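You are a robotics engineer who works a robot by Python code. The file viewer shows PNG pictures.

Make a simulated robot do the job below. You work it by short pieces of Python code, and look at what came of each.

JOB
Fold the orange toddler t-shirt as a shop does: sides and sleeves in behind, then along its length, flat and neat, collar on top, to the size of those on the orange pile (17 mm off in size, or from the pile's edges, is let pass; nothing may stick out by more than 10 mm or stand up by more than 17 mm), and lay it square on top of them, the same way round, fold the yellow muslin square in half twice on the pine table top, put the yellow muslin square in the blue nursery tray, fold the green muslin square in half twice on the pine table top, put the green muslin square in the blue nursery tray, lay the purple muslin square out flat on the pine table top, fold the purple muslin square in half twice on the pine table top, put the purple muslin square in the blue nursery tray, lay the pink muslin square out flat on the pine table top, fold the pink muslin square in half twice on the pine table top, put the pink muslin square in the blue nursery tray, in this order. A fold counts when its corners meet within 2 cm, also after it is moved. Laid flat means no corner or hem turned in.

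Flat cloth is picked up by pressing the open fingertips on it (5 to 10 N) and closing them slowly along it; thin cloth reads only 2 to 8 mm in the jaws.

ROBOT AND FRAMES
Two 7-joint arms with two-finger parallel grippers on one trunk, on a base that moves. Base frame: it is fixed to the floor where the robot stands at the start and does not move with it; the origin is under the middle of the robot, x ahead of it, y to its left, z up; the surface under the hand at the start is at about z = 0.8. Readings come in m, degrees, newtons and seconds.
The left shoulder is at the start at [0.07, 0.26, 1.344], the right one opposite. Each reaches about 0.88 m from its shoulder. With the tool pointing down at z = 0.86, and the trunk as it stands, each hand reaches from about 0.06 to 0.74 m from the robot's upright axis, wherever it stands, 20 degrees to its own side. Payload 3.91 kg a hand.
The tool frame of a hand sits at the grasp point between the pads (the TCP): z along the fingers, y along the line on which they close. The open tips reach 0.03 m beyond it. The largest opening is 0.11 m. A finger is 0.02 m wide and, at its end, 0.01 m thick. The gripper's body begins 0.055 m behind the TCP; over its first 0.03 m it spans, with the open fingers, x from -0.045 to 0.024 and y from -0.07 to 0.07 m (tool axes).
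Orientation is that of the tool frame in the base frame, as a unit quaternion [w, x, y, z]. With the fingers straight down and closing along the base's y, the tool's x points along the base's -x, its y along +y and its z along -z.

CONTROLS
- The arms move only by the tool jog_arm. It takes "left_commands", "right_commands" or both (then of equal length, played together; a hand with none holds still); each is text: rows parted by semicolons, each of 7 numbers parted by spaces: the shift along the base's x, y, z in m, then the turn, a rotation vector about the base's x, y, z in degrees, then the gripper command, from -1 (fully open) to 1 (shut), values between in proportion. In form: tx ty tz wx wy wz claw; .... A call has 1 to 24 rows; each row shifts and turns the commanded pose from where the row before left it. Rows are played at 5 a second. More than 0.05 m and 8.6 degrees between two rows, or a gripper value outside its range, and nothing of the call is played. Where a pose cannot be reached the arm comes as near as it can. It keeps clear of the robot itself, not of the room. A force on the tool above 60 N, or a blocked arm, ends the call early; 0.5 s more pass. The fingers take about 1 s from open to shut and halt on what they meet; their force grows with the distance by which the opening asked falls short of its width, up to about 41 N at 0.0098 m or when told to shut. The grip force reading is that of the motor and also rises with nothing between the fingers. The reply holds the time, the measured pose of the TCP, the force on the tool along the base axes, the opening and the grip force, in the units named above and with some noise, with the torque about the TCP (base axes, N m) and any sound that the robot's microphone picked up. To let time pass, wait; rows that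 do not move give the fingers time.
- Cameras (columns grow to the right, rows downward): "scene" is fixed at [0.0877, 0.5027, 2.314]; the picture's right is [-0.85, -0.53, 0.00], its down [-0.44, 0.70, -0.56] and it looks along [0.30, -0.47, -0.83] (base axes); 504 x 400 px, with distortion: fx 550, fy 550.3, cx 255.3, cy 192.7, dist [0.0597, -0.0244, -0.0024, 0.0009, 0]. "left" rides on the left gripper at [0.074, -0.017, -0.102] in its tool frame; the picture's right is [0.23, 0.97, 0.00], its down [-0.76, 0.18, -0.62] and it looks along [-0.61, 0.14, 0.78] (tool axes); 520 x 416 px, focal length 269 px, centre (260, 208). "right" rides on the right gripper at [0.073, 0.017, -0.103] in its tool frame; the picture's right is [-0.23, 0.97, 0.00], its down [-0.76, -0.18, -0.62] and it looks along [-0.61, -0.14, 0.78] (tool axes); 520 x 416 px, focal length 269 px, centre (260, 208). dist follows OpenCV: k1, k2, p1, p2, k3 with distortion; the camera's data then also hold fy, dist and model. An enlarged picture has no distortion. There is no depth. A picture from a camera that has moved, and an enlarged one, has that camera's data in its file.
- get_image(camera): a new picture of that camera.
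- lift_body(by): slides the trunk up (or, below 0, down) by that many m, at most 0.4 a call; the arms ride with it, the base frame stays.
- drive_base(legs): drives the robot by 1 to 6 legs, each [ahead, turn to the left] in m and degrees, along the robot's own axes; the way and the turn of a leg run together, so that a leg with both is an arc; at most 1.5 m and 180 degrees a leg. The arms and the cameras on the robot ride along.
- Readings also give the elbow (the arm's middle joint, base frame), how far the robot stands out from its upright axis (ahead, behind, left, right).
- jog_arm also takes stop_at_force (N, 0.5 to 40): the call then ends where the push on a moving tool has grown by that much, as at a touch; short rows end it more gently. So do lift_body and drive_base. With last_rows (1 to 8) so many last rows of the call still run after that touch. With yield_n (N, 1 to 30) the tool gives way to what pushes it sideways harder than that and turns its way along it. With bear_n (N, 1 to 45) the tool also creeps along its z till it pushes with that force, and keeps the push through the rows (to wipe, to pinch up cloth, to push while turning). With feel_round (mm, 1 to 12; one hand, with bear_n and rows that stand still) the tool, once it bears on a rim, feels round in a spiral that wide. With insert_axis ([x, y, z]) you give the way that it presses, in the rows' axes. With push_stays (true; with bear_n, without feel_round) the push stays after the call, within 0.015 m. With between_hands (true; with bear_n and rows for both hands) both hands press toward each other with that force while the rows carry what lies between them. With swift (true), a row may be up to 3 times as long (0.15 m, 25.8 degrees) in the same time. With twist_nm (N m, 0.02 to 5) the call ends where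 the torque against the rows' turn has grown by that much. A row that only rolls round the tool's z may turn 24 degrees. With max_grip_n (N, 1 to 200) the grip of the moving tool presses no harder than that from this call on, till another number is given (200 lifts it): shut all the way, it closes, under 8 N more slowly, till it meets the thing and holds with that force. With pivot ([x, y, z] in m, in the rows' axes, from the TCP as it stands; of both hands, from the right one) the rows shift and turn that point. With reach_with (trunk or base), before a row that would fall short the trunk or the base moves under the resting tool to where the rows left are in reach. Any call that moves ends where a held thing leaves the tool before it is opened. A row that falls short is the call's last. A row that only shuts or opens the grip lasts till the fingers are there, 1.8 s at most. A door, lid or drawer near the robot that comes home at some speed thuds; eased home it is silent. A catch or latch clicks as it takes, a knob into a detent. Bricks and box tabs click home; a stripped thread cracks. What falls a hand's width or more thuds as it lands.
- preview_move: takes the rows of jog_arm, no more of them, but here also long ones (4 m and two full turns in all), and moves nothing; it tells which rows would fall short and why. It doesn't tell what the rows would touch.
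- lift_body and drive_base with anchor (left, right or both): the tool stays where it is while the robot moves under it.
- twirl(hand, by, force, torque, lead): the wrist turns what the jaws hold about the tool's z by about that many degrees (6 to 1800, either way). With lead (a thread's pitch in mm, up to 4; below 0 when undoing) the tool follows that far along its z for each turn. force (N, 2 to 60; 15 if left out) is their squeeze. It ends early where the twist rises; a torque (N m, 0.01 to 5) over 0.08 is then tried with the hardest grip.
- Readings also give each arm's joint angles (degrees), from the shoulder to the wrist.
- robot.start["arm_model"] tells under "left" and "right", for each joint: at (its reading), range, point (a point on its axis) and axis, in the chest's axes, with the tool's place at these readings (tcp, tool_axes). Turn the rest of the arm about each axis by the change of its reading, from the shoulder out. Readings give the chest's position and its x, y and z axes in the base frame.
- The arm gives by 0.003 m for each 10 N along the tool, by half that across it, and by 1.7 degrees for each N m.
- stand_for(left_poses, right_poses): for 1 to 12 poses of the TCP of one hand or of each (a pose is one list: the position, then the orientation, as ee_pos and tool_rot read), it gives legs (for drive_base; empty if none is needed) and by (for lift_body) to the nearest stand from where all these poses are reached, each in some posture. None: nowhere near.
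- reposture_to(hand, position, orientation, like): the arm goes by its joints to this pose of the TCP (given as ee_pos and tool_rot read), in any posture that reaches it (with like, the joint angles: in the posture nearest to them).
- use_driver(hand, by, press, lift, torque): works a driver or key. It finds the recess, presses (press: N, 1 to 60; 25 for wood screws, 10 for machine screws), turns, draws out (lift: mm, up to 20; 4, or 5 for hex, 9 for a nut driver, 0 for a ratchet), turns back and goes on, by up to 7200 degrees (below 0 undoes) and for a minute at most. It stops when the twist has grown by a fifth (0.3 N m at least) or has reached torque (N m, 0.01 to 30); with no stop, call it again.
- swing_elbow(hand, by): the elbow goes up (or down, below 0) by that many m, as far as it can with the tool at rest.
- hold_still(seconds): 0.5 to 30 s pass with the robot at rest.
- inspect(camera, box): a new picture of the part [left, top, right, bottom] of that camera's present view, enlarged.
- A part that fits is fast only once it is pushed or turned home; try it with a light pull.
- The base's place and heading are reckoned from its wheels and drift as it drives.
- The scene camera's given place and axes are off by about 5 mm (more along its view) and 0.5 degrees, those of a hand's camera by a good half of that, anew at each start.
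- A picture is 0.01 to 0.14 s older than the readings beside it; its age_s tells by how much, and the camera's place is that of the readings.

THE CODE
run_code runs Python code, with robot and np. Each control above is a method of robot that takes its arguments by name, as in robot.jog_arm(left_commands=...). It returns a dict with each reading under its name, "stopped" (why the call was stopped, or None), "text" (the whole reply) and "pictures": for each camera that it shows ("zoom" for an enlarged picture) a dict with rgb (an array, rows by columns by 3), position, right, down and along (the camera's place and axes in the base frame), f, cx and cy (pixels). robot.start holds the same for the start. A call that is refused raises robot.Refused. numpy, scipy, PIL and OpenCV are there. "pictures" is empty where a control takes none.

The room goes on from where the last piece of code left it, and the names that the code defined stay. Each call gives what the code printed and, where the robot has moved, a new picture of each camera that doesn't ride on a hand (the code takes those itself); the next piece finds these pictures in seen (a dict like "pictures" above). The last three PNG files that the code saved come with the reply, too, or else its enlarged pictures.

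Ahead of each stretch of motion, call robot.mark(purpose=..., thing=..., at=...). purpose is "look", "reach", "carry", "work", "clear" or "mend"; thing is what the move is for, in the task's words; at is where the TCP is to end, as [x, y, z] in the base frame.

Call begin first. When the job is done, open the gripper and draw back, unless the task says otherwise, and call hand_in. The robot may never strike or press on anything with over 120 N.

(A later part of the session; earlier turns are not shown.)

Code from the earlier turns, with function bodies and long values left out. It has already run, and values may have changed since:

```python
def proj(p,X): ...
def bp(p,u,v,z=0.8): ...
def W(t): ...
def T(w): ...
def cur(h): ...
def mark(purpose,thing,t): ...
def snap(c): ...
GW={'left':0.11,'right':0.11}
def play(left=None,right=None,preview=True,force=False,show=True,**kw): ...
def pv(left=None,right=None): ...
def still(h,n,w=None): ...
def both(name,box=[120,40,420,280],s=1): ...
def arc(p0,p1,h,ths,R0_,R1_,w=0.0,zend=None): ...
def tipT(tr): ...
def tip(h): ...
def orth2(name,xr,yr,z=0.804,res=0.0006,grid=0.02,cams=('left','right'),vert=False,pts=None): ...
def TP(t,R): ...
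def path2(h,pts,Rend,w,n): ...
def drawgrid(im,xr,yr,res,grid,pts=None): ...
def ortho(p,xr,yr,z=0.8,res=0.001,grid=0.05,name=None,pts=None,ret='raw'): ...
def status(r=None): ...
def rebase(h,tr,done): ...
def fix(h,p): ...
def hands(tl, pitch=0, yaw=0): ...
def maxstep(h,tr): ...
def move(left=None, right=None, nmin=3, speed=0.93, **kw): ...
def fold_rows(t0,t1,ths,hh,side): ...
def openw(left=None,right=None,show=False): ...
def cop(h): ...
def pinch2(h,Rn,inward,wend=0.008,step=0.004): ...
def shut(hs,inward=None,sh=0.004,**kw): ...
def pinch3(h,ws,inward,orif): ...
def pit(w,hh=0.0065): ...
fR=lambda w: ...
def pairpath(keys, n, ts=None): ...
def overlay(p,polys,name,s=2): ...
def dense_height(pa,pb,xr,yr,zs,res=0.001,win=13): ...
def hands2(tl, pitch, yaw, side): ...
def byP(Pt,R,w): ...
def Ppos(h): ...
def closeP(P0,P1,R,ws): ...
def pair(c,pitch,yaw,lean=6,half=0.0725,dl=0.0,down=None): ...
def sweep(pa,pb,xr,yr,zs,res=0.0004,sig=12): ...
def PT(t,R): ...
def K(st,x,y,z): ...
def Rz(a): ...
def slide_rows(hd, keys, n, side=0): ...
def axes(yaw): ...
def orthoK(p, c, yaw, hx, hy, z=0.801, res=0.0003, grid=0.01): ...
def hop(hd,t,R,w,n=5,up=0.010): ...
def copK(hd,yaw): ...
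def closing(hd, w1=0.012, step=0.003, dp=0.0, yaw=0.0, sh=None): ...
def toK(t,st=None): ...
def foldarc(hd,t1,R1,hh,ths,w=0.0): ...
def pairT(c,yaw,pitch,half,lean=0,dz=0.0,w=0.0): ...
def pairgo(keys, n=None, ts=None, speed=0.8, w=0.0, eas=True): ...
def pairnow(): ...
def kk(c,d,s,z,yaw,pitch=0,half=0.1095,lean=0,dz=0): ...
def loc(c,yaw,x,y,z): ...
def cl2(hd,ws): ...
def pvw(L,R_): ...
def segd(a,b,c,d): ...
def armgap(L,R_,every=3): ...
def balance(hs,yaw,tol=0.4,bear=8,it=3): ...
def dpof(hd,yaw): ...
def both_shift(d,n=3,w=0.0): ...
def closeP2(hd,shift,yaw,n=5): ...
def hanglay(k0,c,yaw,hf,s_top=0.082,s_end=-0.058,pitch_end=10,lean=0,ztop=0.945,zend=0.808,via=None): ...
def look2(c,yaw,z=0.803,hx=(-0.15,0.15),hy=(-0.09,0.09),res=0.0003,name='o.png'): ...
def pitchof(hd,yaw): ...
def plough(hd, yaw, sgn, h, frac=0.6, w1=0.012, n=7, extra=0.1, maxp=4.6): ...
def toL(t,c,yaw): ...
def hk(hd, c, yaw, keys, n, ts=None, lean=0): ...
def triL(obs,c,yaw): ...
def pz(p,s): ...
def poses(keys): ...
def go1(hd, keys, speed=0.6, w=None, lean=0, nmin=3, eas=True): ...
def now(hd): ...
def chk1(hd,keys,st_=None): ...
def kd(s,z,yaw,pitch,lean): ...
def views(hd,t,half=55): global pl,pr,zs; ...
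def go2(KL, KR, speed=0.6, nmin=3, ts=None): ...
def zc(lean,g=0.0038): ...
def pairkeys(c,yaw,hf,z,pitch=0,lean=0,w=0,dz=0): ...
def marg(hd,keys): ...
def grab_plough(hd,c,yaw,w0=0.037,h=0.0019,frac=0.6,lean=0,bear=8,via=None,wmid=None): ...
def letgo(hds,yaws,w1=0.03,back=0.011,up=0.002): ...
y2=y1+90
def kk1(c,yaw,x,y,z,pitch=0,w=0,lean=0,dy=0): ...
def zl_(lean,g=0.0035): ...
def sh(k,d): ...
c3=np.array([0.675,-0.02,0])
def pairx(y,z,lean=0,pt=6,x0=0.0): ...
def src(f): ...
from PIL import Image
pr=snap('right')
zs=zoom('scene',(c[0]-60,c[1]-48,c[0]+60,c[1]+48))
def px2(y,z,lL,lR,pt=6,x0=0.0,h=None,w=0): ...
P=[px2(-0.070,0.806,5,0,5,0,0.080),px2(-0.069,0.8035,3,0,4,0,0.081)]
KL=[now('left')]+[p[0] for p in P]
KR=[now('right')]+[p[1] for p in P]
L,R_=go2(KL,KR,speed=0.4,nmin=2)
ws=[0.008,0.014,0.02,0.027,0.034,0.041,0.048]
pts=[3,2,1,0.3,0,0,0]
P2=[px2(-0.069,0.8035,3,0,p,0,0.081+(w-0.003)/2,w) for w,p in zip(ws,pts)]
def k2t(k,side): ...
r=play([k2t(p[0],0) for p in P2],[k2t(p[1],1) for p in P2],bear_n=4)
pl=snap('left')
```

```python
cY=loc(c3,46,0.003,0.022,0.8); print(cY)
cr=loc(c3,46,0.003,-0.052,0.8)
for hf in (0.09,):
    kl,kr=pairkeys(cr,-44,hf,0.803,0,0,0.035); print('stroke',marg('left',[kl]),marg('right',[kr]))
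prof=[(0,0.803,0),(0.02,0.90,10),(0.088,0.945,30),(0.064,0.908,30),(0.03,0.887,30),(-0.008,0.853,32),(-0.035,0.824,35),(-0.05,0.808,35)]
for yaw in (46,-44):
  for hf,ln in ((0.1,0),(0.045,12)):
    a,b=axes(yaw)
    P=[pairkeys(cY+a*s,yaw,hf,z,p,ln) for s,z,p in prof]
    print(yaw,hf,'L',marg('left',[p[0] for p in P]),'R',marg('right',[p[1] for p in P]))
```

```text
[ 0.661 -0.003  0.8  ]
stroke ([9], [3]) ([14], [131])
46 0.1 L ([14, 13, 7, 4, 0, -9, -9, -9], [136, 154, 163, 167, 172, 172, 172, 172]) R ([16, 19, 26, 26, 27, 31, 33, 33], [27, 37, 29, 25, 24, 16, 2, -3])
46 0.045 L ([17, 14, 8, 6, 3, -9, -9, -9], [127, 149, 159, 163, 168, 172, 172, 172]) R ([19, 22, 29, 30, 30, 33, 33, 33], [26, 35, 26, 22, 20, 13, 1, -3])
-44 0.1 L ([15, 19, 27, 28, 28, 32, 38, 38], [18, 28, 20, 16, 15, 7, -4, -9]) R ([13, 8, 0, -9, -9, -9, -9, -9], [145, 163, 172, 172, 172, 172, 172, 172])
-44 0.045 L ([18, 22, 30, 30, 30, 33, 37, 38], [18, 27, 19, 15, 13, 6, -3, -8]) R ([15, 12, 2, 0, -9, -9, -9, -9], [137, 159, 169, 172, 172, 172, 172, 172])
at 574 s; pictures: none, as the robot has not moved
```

```python
prof=[(0.088,0.94,25),(0.064,0.908,28),(0.03,0.887,30),(-0.008,0.853,30),(-0.035,0.824,30),(-0.05,0.808,30)]
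for c in ((0.66,0.0),(0.68,-0.03),(0.64,-0.03)):
  c=np.array([*c,0.8]); print(c)
  for yaw in (30,20,-20,-30):
    a,b=axes(yaw)
    P=[pairkeys(c+a*s,yaw,0.1,z,p,0) for s,z,p in prof]
    y_=yaw-90*np.sign(yaw)
    Q=[pairkeys(c,y_,0.045,0.803,0,ln) for ln in (0,12)]
    print(yaw,'lay L',marg('left',[p[0] for p in P])[0],'R',marg('right',[p[1] for p in P])[0],' pick',y_,marg('left',[q[0] for q in Q]),marg('right',[q[1] for q in Q]))
c=np.array([0.64,0,0.8])
for yaw in (46,-44):
    a,b=axes(yaw)
    P=[pairkeys(c-a*s,yaw,0.1,z,-p,0) for s,z,p in prof]
    print(yaw,'neg lay L',marg('left',[p[0] for p in P])[0],'R',marg('right',[p[1] for p in P])[0])
```

```text
[0.66 0.   0.8 ]
30 lay L [11, 8, 6, 3, 0, 0] R [21, 22, 22, 22, 24, 26]  pick -60 ([15, 17], [10, 1]) ([11, 11], [155, 159])
20 lay L [12, 10, 8, 5, 2, 0] R [19, 19, 18, 17, 16, 16]  pick -70 ([15, 15], [0, -9]) ([6, 0], [165, 172])
-20 lay L [20, 21, 22, 22, 23, 25] R [11, 9, 6, 3, 0, 0]  pick 70 ([10, 10], [155, 160]) ([15, 17], [10, 0])
-30 lay L [21, 24, 25, 26, 29, 30] R [10, 7, 4, 0, -9, -9]  pick 60 ([12, 13], [145, 147]) ([16, 18], [21, 11])
[ 0.68 -0.03  0.8 ]
30 lay L [11, 8, 6, 3, 0, 0] R [22, 23, 24, 25, 27, 29]  pick -60 ([13, 13], [5, -3]) ([12, 12], [151, 154])
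20 lay L [12, 10, 8, 5, 2, 1] R [19, 20, 20, 19, 20, 21]  pick -70 ([13, 8], [-5, -14]) ([10, 4], [161, 167])
-20 lay L [19, 21, 22, 22, 23, 24] R [11, 9, 7, 4, 2, 0]  pick 70 ([9, 10], [151, 156]) ([16, 16], [6, -3])
-30 lay L [21, 24, 25, 26, 28, 29] R [10, 8, 5, 2, 0, -9]  pick 60 ([11, 13], [141, 143]) ([16, 18], [16, 7])
[ 0.64 -0.03  0.8 ]
30 lay L [10, 8, 4, 0, -9, -9] R [21, 21, 22, 22, 23, 22]  pick -60 ([15, 17], [15, 6]) ([11, 7], [159, 164])
20 lay L [12, 9, 6, 3, 0, 0] R [19, 18, 17, 16, 16, 16]  pick -70 ([14, 15], [4, -4]) ([1, -9], [170, 172])
-20 lay L [19, 20, 20, 19, 20, 20] R [11, 9, 6, 0, -9, -9]  pick 70 ([9, 5], [160, 166]) ([16, 18], [14, 5])
-30 lay L [21, 23, 23, 24, 26, 28] R [10, 7, -9, -9, -9, -9]  pick 60 ([11, 12], [150, 153]) ([16, 19], [25, 15])
46 neg lay L [22, 22, 22, 21, 21, 21] R [12, 9, 6, -9, -9, -9]
-44 neg lay L [11, 8, 1, -9, -9, -9] R [16, 22, 22, 22, 22, 22]
at 574 s; pictures: none, as the robot has not moved
```

```python
import time
t0=time.time()
res=[]
for cu in (0.66,0.70,0.74):
 for cv in (-0.12,-0.06,0.0,0.06):
  c=np.array([cu,cv,0.8])
  for yaw in (-22,-14,14,22):
    a,b=axes(yaw)
    P=[pairkeys(c+a*s,yaw,0.1,z,p,0) for s,z,p in [(0.088,0.94,25),(0.0,0.86,25),(-0.05,0.808,25)]]
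    y_=yaw-90*np.sign(yaw)
    Q=[pairkeys(c+a*0.01,y_,0.045,0.803,0,ln) for ln in (0,12)]
    m=[min(marg('left',[p[0] for p in P])[0]),min(marg('right',[p[1] for p in P])[0]),min(marg('left',[q[0] for q in Q])[0]),min(marg('right',[q[1] for q in Q])[0])]
    res.append((min(m),cu,cv,yaw,m))
res.sort(key=lambda x:-x[0])
for r_ in res[:12]: print(r_)
print(time.time()-t0)
print(robot.start['arm_model']['left'].keys() if isinstance(robot.start['arm_model']['left'],dict) else type(robot.start['arm_model']['left']))
```

```text
(7, 0.7, 0.06, 22, [7, 18, 14, 8])
(7, 0.74, -0.06, -22, [18, 7, 8, 15])
(7, 0.74, -0.06, -14, [17, 8, 7, 14])
(6, 0.7, -0.06, -14, [18, 6, 7, 15])
(6, 0.7, 0.0, -14, [19, 6, 9, 12])
(6, 0.7, 0.0, 22, [6, 20, 8, 9])
(6, 0.74, 0.0, -22, [20, 6, 10, 7])
(5, 0.66, 0.06, 22, [5, 16, 16, 6])
(5, 0.7, -0.06, -22, [19, 5, 9, 16])
(5, 0.7, 0.06, 14, [9, 15, 14, 5])
(4, 0.66, -0.12, -14, [14, 4, 4, 17])
(4, 0.66, -0.06, -14, [16, 4, 6, 16])
24.12031054496765
dict_keys(['at', 'range', 'point', 'axis', 'slides', 'tcp', 'tool_axes'])
at 574 s; pictures: none, as the robot has not moved
```

```python
kl=lambda z,w,y,x=0.099: (*loc(c3,46,x,y,z),-44,0,w,0)
kr=lambda z,w,y,x=-0.088: (*loc(c3,46,x,y,z),-44,0,w,0)
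nl,nr=now('left'),now('right')
KL=[nl,(*loc(c3,46,0.103,-0.066,0.825),40,0,0.046,3),(*loc(c3,46,0.10,-0.052,0.84),0,0,0.044,1),kl(0.828,0.042,-0.043)]
KR=[nr,(*loc(c3,46,-0.103,-0.066,0.825),40,0,0.046,0),(*loc(c3,46,-0.098,-0.052,0.84),0,0,0.044,0),kr(0.828,0.042,-0.046)]
print(marg('left',KL),marg('right',KR))
L,R_=go2(KL,KR,speed=0.9); print(len(L)); print(pvw(L,R_))
mark('mend','yellow muslin square',np.array(KL[-1][:3])+[0,0,0.005])
r=play(L,R_)
views('right',(0.68,-0.02,0.80),60)
pl=snap('left'); Image.fromarray(pl['rgb']).resize((1040,832),Image.BICUBIC).save('c.png')
```

```text
([8, 11, 13, 13], [86, 86, 53, 10]) ([17, 17, 16, 14], [40, 49, 93, 135])
16
every row is in reach
t=577.7 stance [ 0.193 -0.035  4.706  1.271]
  l p [0.775 0.021 0.858] z [ 0. -0. -1.] x [0.69 0.72 0.  ] w 0.0422 g 0.0 F [ 0.8  0.  -0.3] q [  87  -11 -128   54  -57   18   23] elb [0.61 0.16 1.23]
  r p [ 0.648 -0.115  0.858] z [-0.  0. -1.] x [-0.7  -0.72  0.  ] w 0.0420 g 0.1 F [ 0.   0.2 -0.5] q [  84   15 -114  104  -66  -11  136] elb [ 0.66 -0.33  1.22]
at 578 s; pictures: scene, a.png, b.png, c.png
```

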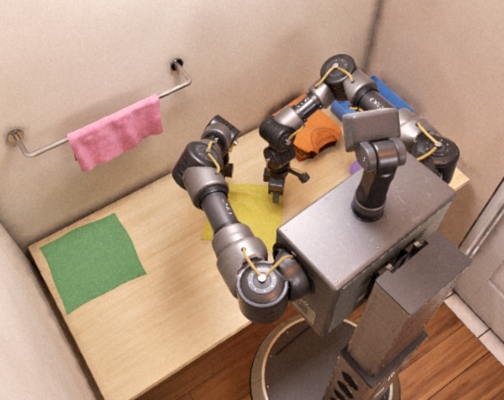

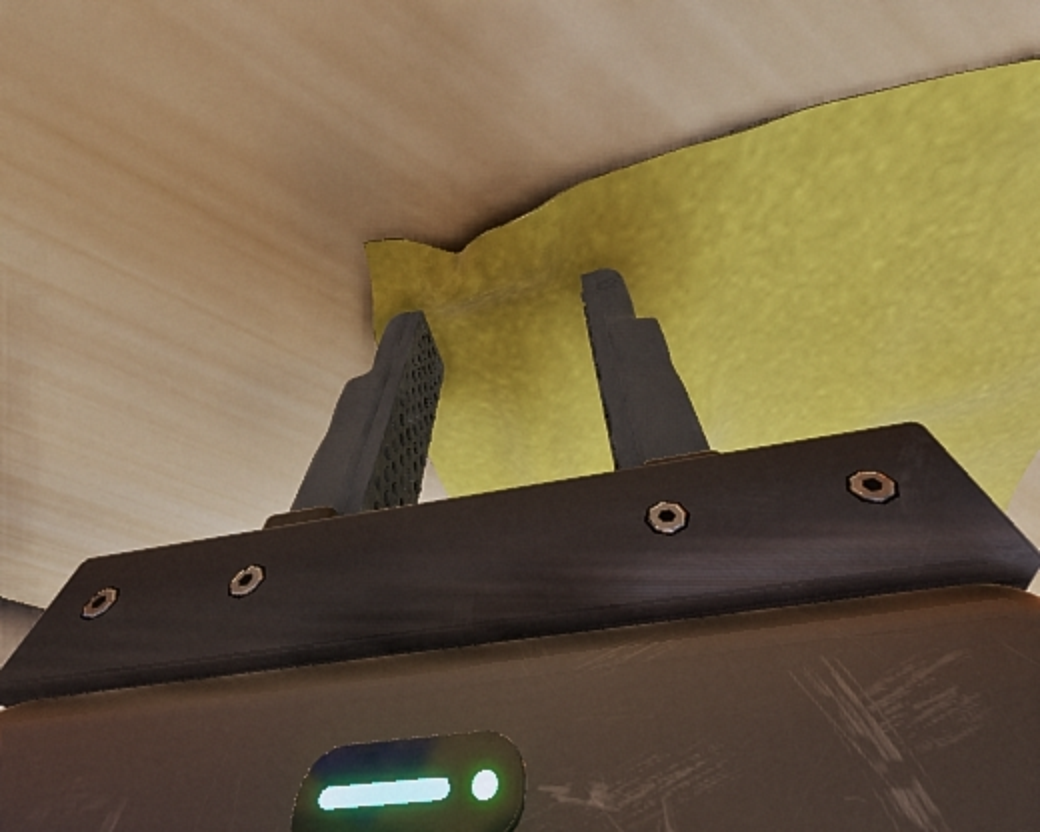

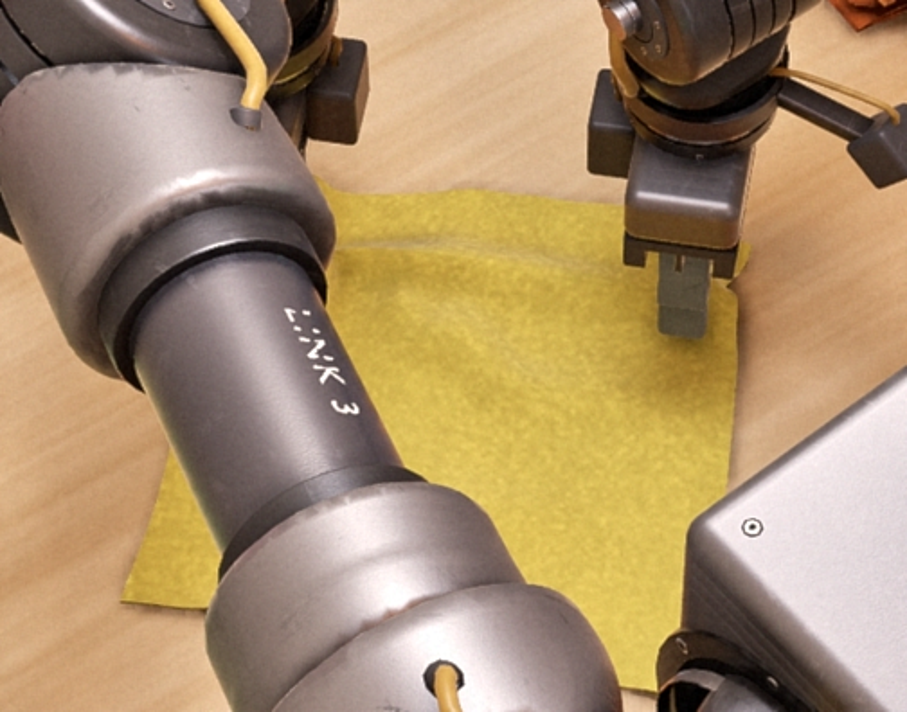

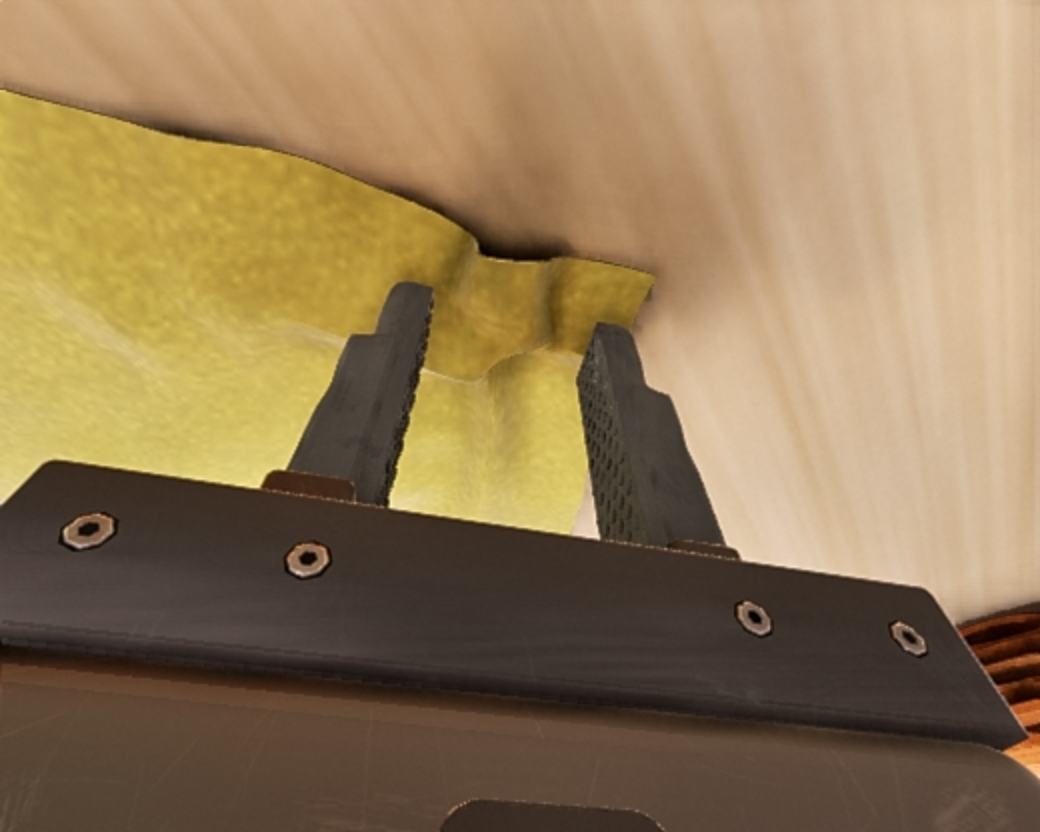

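```python
from PIL import ImageDraw
def foot(p,keys,s=2,crop=None,name='a.png',z=0.801,pts=()):
    im=Image.fromarray(p['rgb']).resize((p['rgb'].shape[1]*s,p['rgb'].shape[0]*s),Image.BICUBIC); d=ImageDraw.Draw(im)
    for k in keys:
        for sg in (1,-1):
            q=[loc(k,k[3],sg*(k[5]/2+dx),dy,z) for dx,dy in ((0,-.01),(0.01,-.01),(0.01,.01),(0,.01),(0,-.01))]
            uv=(proj(p,W(np.array(q)))+0.5)*s-0.5; d.line([tuple(x) for x in uv],fill=(255,0,0),width=1)
    for t in pts:
        uv=(proj(p,W(np.array(t,float)))+0.5)*s-0.5; d.ellipse([uv[0]-3,uv[1]-3,uv[0]+3,uv[1]+3],outline=(0,0,255))
    if crop: im=im.crop([c*s for c in crop])
    if name: im.save(name)
    return im
A=foot(pl,[kl(0.8,0.042,-0.043)],3,(130,60,390,240),None); B=foot(pr,[kr(0.8,0.042,-0.046)],3,(130,60,390,240),None)
Image.fromarray(np.hstack([np.array(A),np.array(B)])).save('a.png')
```

```text
at 578 s; pictures: a.png
```

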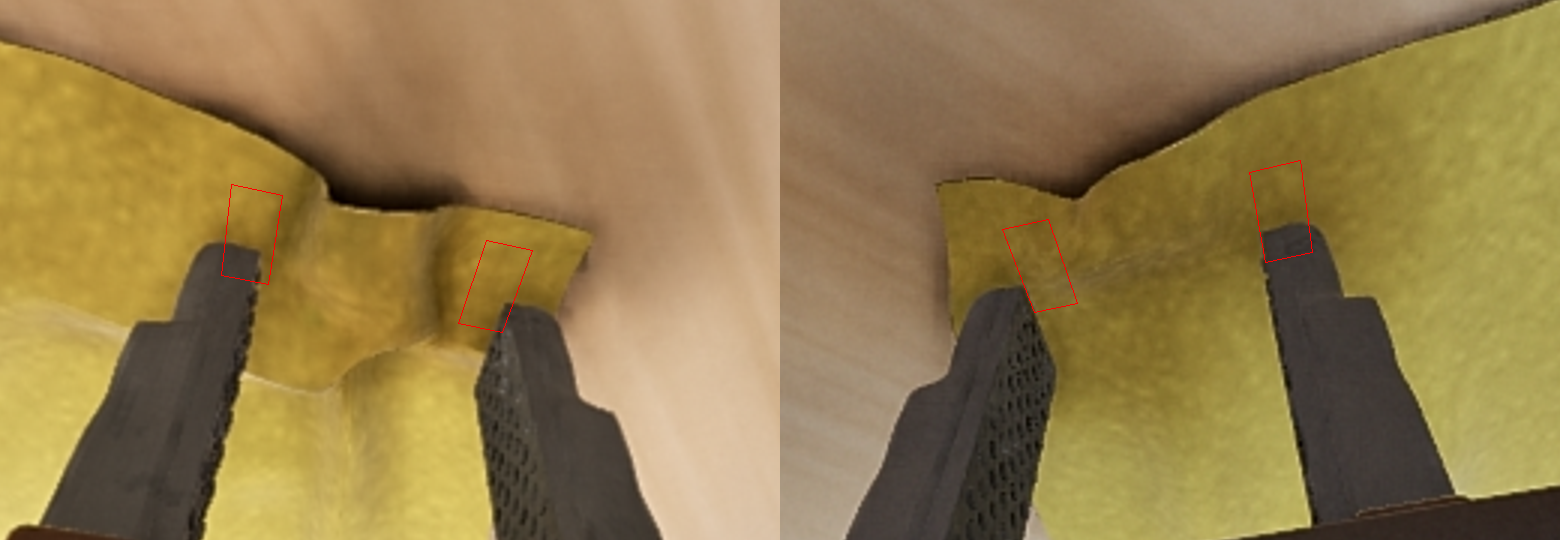

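```python
KL=[now('left'),kl(0.804,0.042,-0.043,0.1)]; KR=[now('right'),kr(0.804,0.042,-0.051,-0.096)]
L,R_=go2(KL,KR,speed=0.5)
mark('mend','yellow muslin square',np.array(KL[-1][:3])+[0,0,0.026])
play(L,R_,show=False)
r=play(still('left',3),still('right',3),bear_n=5,show=False)
balance(['left','right'],-44,bear=5,it=2)
print(np.round(now('left'),4),np.round(now('right'),4))
a46,b46=axes(46)
def spread(hd,dw,sh,n=5):
    p,R=cur(hd); w0=GW[hd]; return [(p+np.array(sh)*(i+1)/n,R,w0+dw*(i+1)/n) for i in range(n)]
r=play(spread('left',0.02,-b46*0.01+a46*0.005),spread('right',0.016,-b46*0.005-a46*0.005),bear_n=5)
views('right',(0.68,-0.02,0.80),60)
pl=snap('left'); Image.fromarray(pl['rgb']).resize((1040,832),Image.BICUBIC).save('c.png')
```

```text
left cop -0.0264 dp -0.60
{'left': (array([-0.004, -0.013]), 5.6), 'right': (array([-0.008, -0.007]), 7.1)}
[  0.775   0.022   0.801 -43.852  -0.203   0.042  -0.157] [  0.644  -0.125   0.802 -44.099   0.247   0.042   0.069]
t=581.8 stance [ 0.192 -0.035  4.713  1.271]
  l p [0.787 0.018 0.832] z [-0.    0.01 -1.  ] x [0.7  0.72 0.  ] w 0.0614 g 0.1 F [-0.9  0.5  4.6] q [  81  -16 -129   39  -59   21   14] elb [0.6  0.13 1.2 ]
  r p [ 0.644 -0.131  0.832] z [ 0.  0. -1.] x [-0.7  -0.72 -0.01] w 0.0580 g 0.2 F [0.8 2.  5.3] q [  82   16 -116  103  -63  -14  134] elb [ 0.65 -0.34  1.2 ]
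at 582 s; pictures: scene, a.png, b.png, c.png
```

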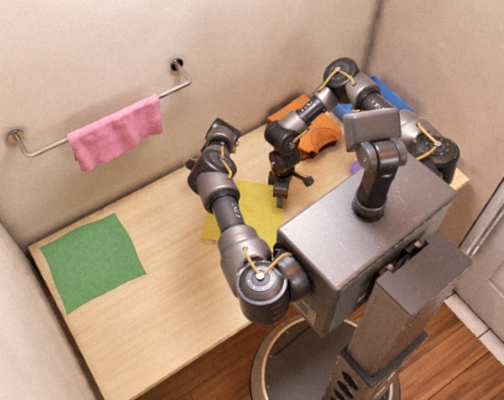

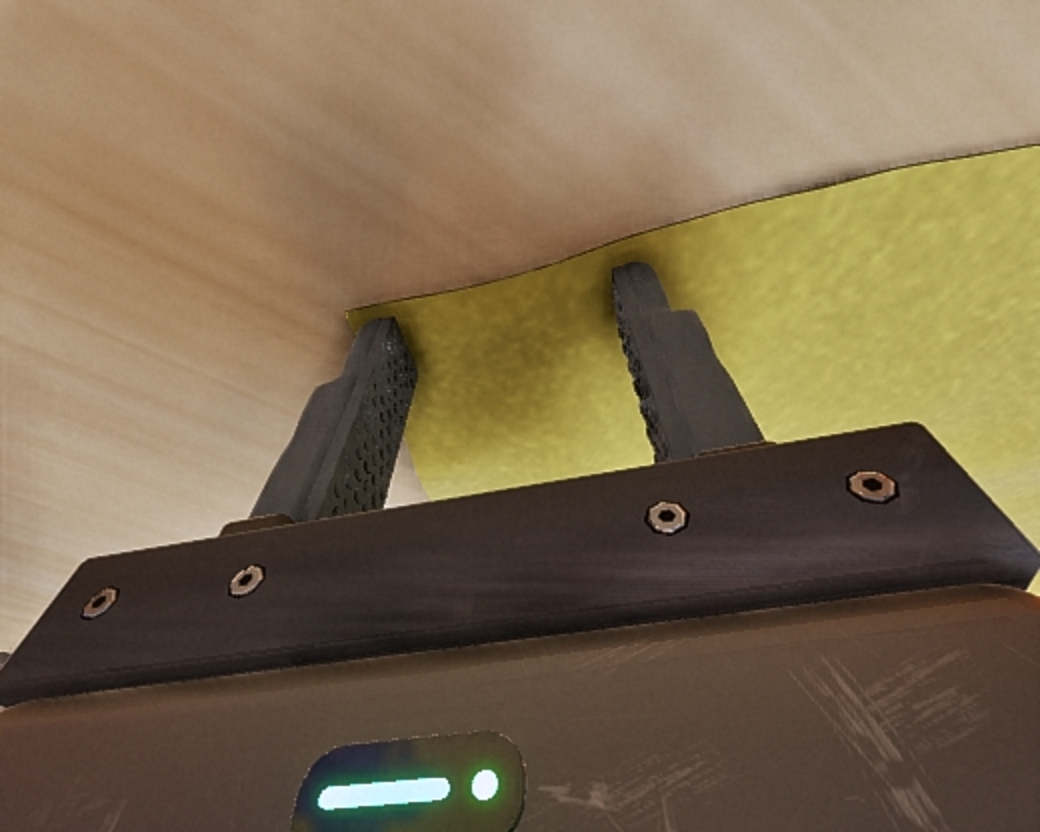

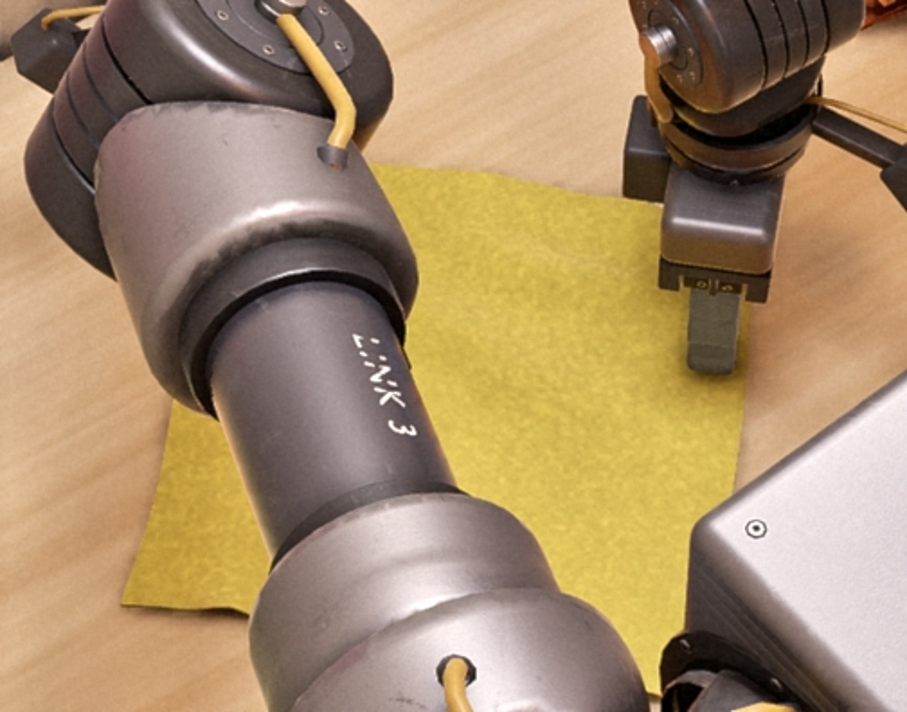

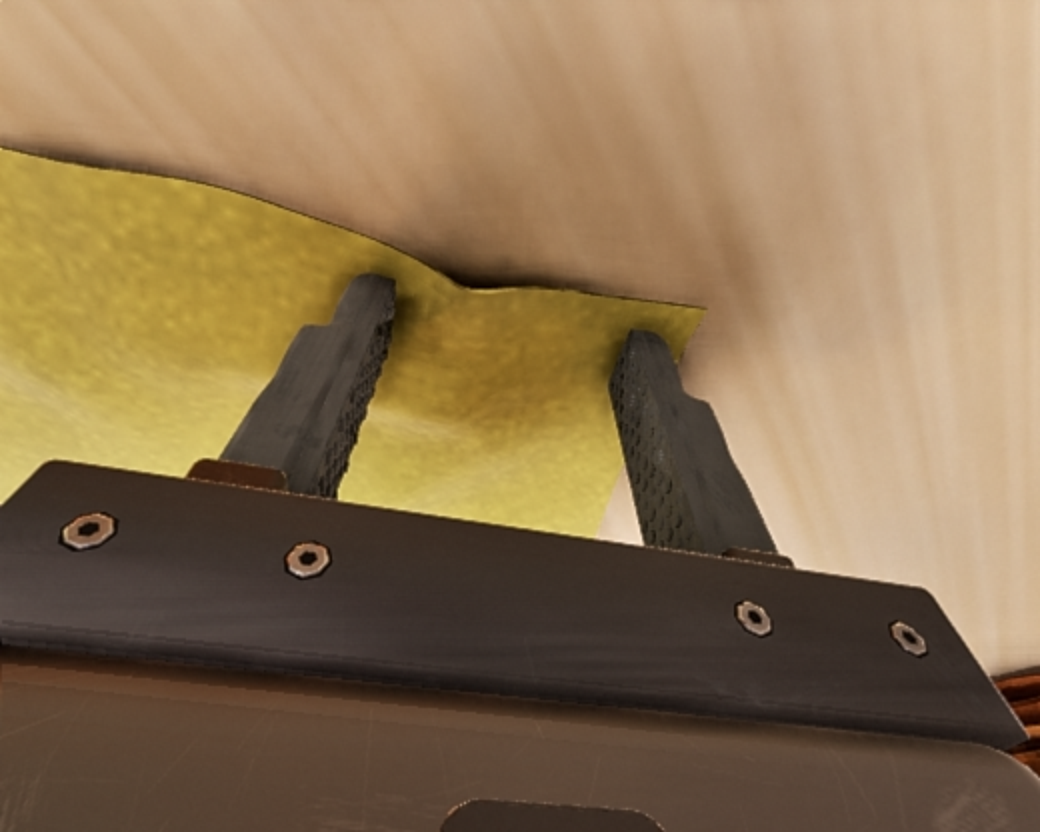

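```python
nl,nr=now('left'),now('right')
KL=[nl,(nl[0],nl[1],0.82,-44,0,nl[5],0),kl(0.88,0.05,-0.01,0.10),kl(0.90,0.046,0.018,0.10)]
KR=[nr,(nr[0],nr[1],0.82,-44,0,nr[5],0),kr(0.88,0.05,-0.01,-0.098),kr(0.90,0.046,0.022,-0.098)]
L,R_=go2(KL,KR,speed=0.7); print(len(L))
mark('reach','yellow muslin square',np.array(KL[-1][:3])+[0,0,0.03])
r=play(L,R_)
views('right',(0.66,0.0,0.80),60)
pl=snap('left'); Image.fromarray(pl['rgb']).resize((1040,832),Image.BICUBIC).save('c.png')
```

```text
6
t=583.5 stance [ 0.193 -0.035  4.706  1.27 ]
  l p [0.731 0.064 0.928] z [-0. -0. -1.] x [ 0.7   0.72 -0.01] w 0.0454 g 0.0 F [ 0.7  0.2 -0.6] q [  93    3 -114   80  -67    7   29] elb [0.62 0.26 1.28]
  r p [ 0.592 -0.076  0.928] z [-0.   -0.01 -1.  ] x [-0.69 -0.72  0.01] w 0.0460 g 0.0 F [ 0.2  0.4 -0.4] q [  93    8 -111  117  -71   -7  156] elb [ 0.66 -0.28  1.28]
at 584 s; pictures: scene, a.png, b.png, c.png
```

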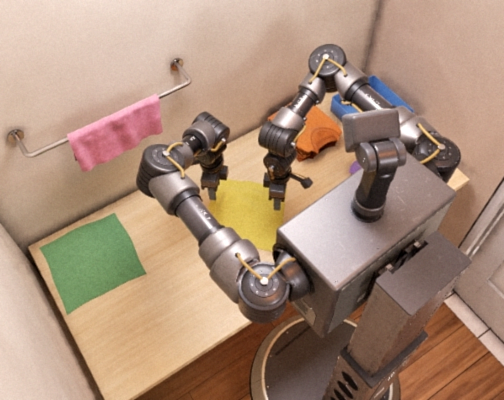

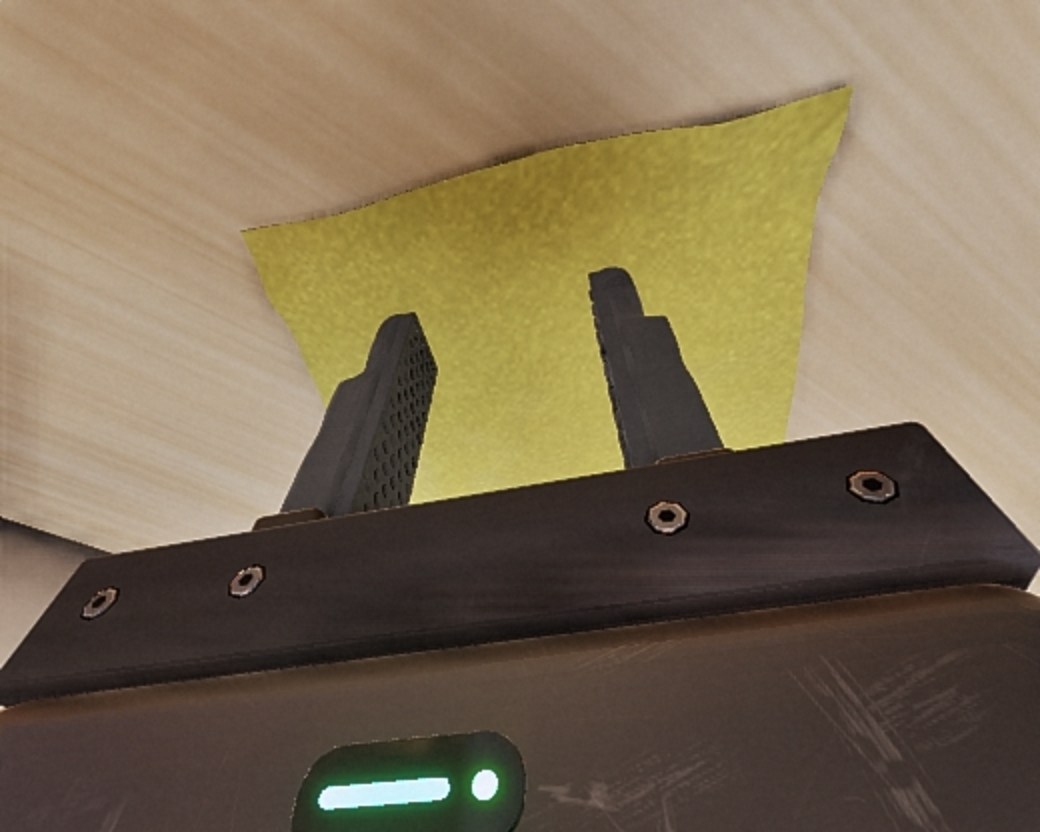

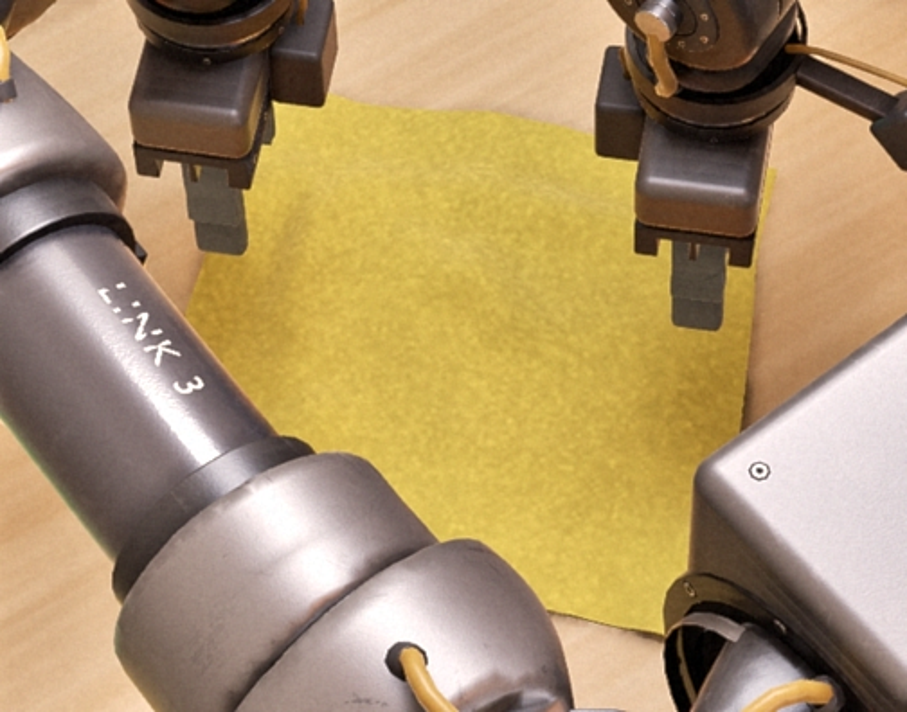

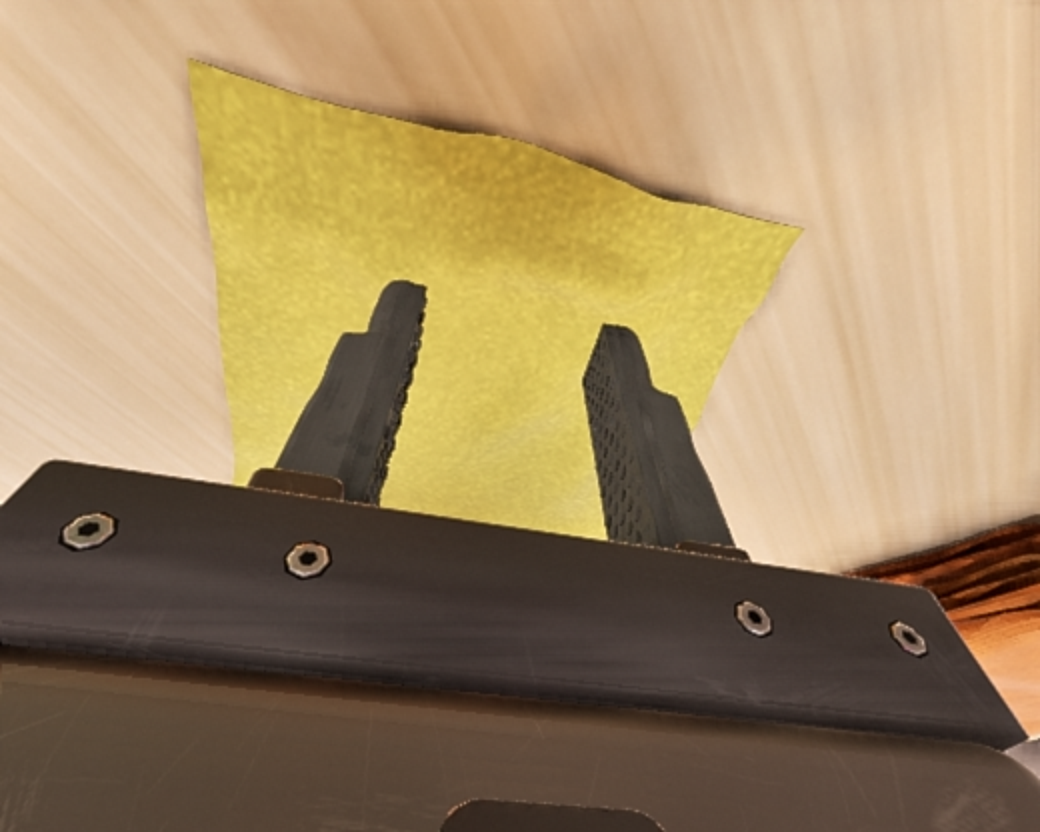

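```python
def G(p,px,s=2,z=0.801): return T(bp(p,*pz(px,s),z))
cL0,cL1=G(pl,(803,229)),G(pl,(188,58)); cR0,cR1=G(pr,(242,231)),G(pr,(851,85))
eL=G(pl,(530,143)); eR=G(pr,(545,151))
for n,c in (('L0',cL0),('L1',cL1),('R0',cR0),('R1',cR1),('eL',eL),('eR',eR)): print(n,toL(c,c3,46)*1000)
print([round(float(np.linalg.norm(a-b)),4) for a,b in ((cL0,cL1),(cR0,cR1),(cL0,cR0),(cL1,cR1),(cL0,cR1),(cL1,cR0))])
mL,mR=(cL0+cL1)/2,(cR0+cR1)/2; d=mL-mR; print(toL(mL,c3,46)*1000,toL(mR,c3,46)*1000,np.degrees(np.arctan2(d[1],d[0]))-90)
```

```text
L0 [ 123.  -100.9  801. ]
L1 [128.3 141.  801. ]
R0 [-116.9  -95.5  801. ]
R1 [-116.   149.5  801. ]
eL [129.   18.3 801. ]
eR [-119.    36.8  801. ]
[0.242, 0.2451, 0.2399, 0.2445, 0.3462, 0.3407]
[125.6  20.1 801. ] [-116.4   27.   801. ] -45.642668596652044
at 584 s; pictures: none, as the robot has not moved
```

```python
yF=-45.6; aF,bF=axes(yF)
pL=mL-bF*0.0135; pR=mR+bF*0.0135
print(toL(pL,c3,46),toL(pR,c3,46))
def pinch2(pL,pR,yaw,w0=0.04,bear=9,thing='yellow muslin square',hover=0.825):
    KL=[now('left'),(pL[0],pL[1],hover,yaw,0,w0,0),(pL[0],pL[1],0.804,yaw,0,w0,0)]
    KR=[now('right'),(pR[0],pR[1],hover,yaw,0,w0,0),(pR[0],pR[1],0.804,yaw,0,w0,0)]
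    L,R_=go2(KL,KR,speed=0.6)
    mark('reach',thing,np.array([pL[0],pL[1],0.831]))
    if play(L,R_,show=False) is None: return
    play(still('left',3),still('right',3),bear_n=bear,show=False)
    balance(['left','right'],yaw,bear=bear,it=2)
    print(np.round(now('left'),4),np.round(now('right'),4))
pinch2(pL,pR,yF)
pl0,pr0=snap('left'),snap('right')
r=play(closing('left',0.022,0.003,0.05,yF),closing('right',0.022,0.003,0.05,yF),bear_n=9)
pl,pr=snap('left'),snap('right')
Image.fromarray(np.vstack([np.hstack([pl0['rgb'][:290],pr0['rgb'][:290]]),np.hstack([pl['rgb'][:290],pr['rgb'][:290]])])).resize((1560,870),Image.BICUBIC).save('a.png')
```

```text
[0.112 0.02  0.801] [-0.103  0.027  0.801]
left cop -0.012 dp -0.25
left cop -0.0125 dp -0.20
{'left': (array([-0.001, -0.009]), 8.4), 'right': (array([-0.003, -0.007]), 9.7)}
[  0.738   0.075   0.801 -45.266  -0.276   0.04   -0.4  ] [  0.584  -0.075   0.802 -45.493   0.133   0.04    0.092]
  * left_mean force : [1.02, -0.89, 8.94]
  * right_mean force : [-0.15, 0.68, 9.08]
t=594.7 stance [ 0.191 -0.035  4.706  1.27 ]
  l p [0.738 0.074 0.831] z [ 0.    0.01 -1.  ] x [0.72 0.7  0.01] w 0.0224 g 0.9 F [ 0.9 -0.3 10.4] q [  84    0 -121   69  -60    5   21] elb [0.62 0.24 1.21]
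  r p [ 0.584 -0.075  0.832] z [ 0.  0. -1.] x [-0.71 -0.7  -0.  ] w 0.0220 g 0.8 F [-0.3  0.5  8.7] q [  81    7 -117  108  -65  -17  150] elb [ 0.66 -0.27  1.2 ]
at 595 s; pictures: scene, a.png
```

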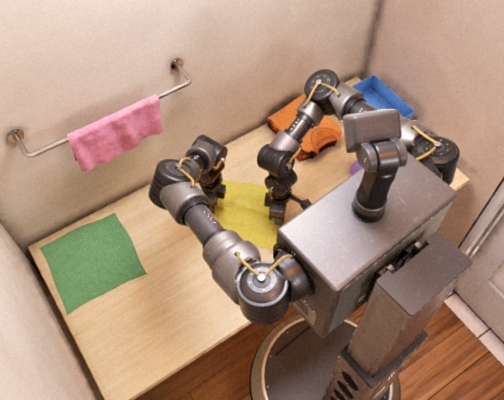

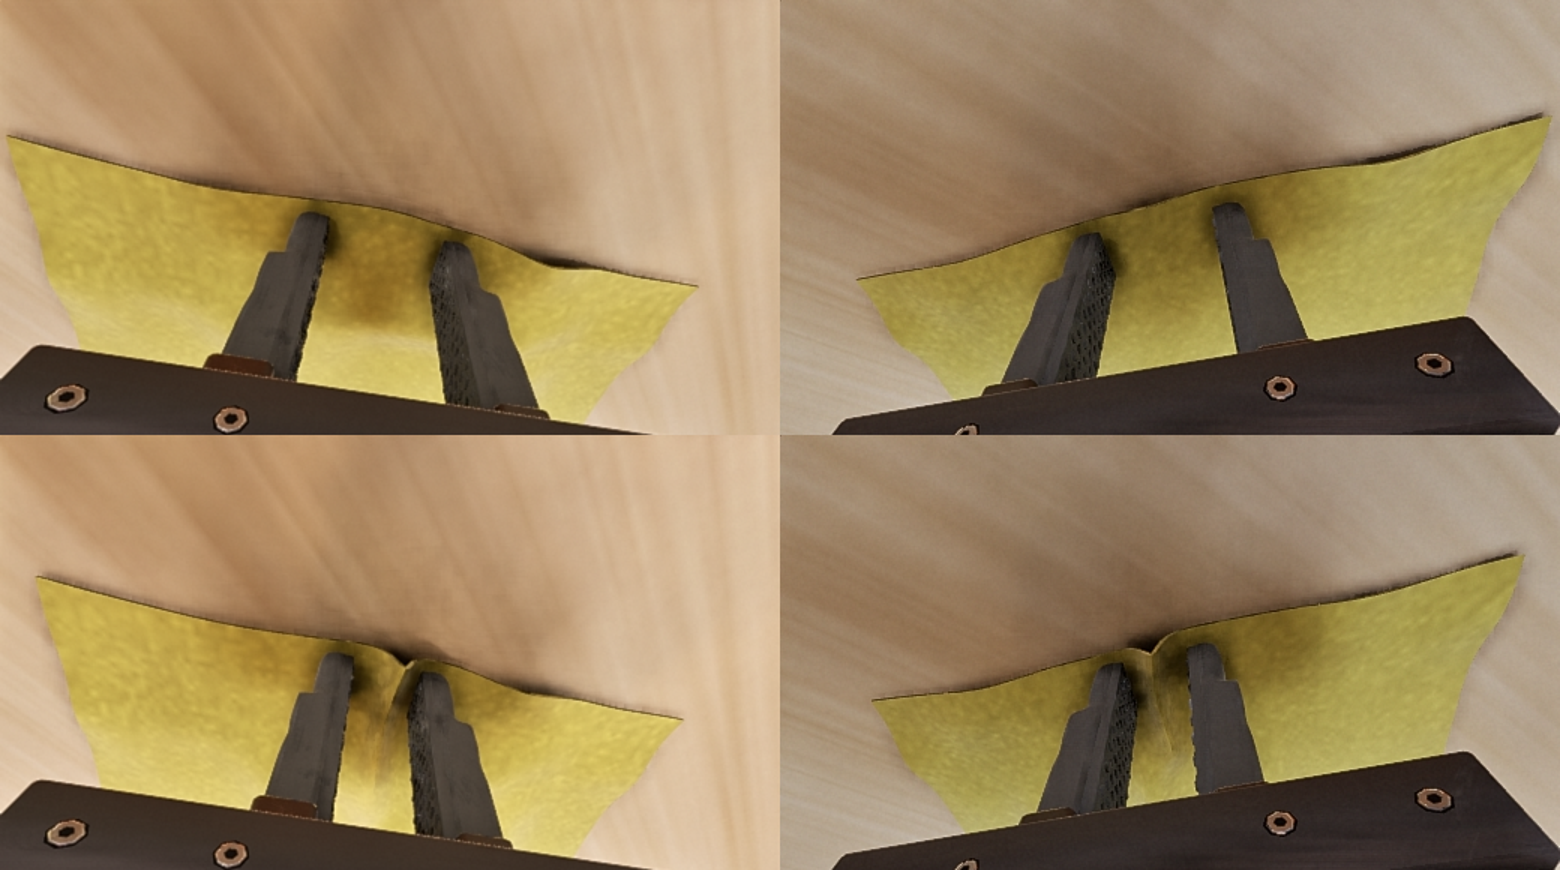

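```python
def shutrows(hd,yaw,dp=-0.05):
    tr=closing(hd,0.010,0.003,dp,yaw); p,R,_=tr[-1]; return tr+[(p,R,0.0)]
r=play(shutrows('left',yF),shutrows('right',yF),bear_n=9)
pl,pr=snap('left'),snap('right')
Image.fromarray(np.vstack([pl['rgb'][60:270],pr['rgb'][60:270]])).resize((1560,1260),Image.BICUBIC).save('a.png')
```

```text
* left_mean force : [-0.13, -1.23, 8.99]
  * right_mean force : [0.67, 0.19, 9.08]
t=602.2 stance [ 0.191 -0.035  4.706  1.27 ]
  l p [0.739 0.074 0.831] z [-0.    0.01 -1.  ] x [0.71 0.7  0.01] w 0.0027 g 15.8 F [ 0.7 -1.4  7.8] q [  84    0 -120   68  -60    5   21] elb [0.62 0.24 1.21]
  r p [ 0.584 -0.075  0.832] z [ 0.01  0.01 -1.  ] x [-0.72 -0.7  -0.01] w 0.0029 g 9.1 F [ 1.2 -0.1 10.9] q [  81    7 -117  108  -66  -18  150] elb [ 0.66 -0.28  1.2 ]
at 602 s; pictures: scene, a.png
```

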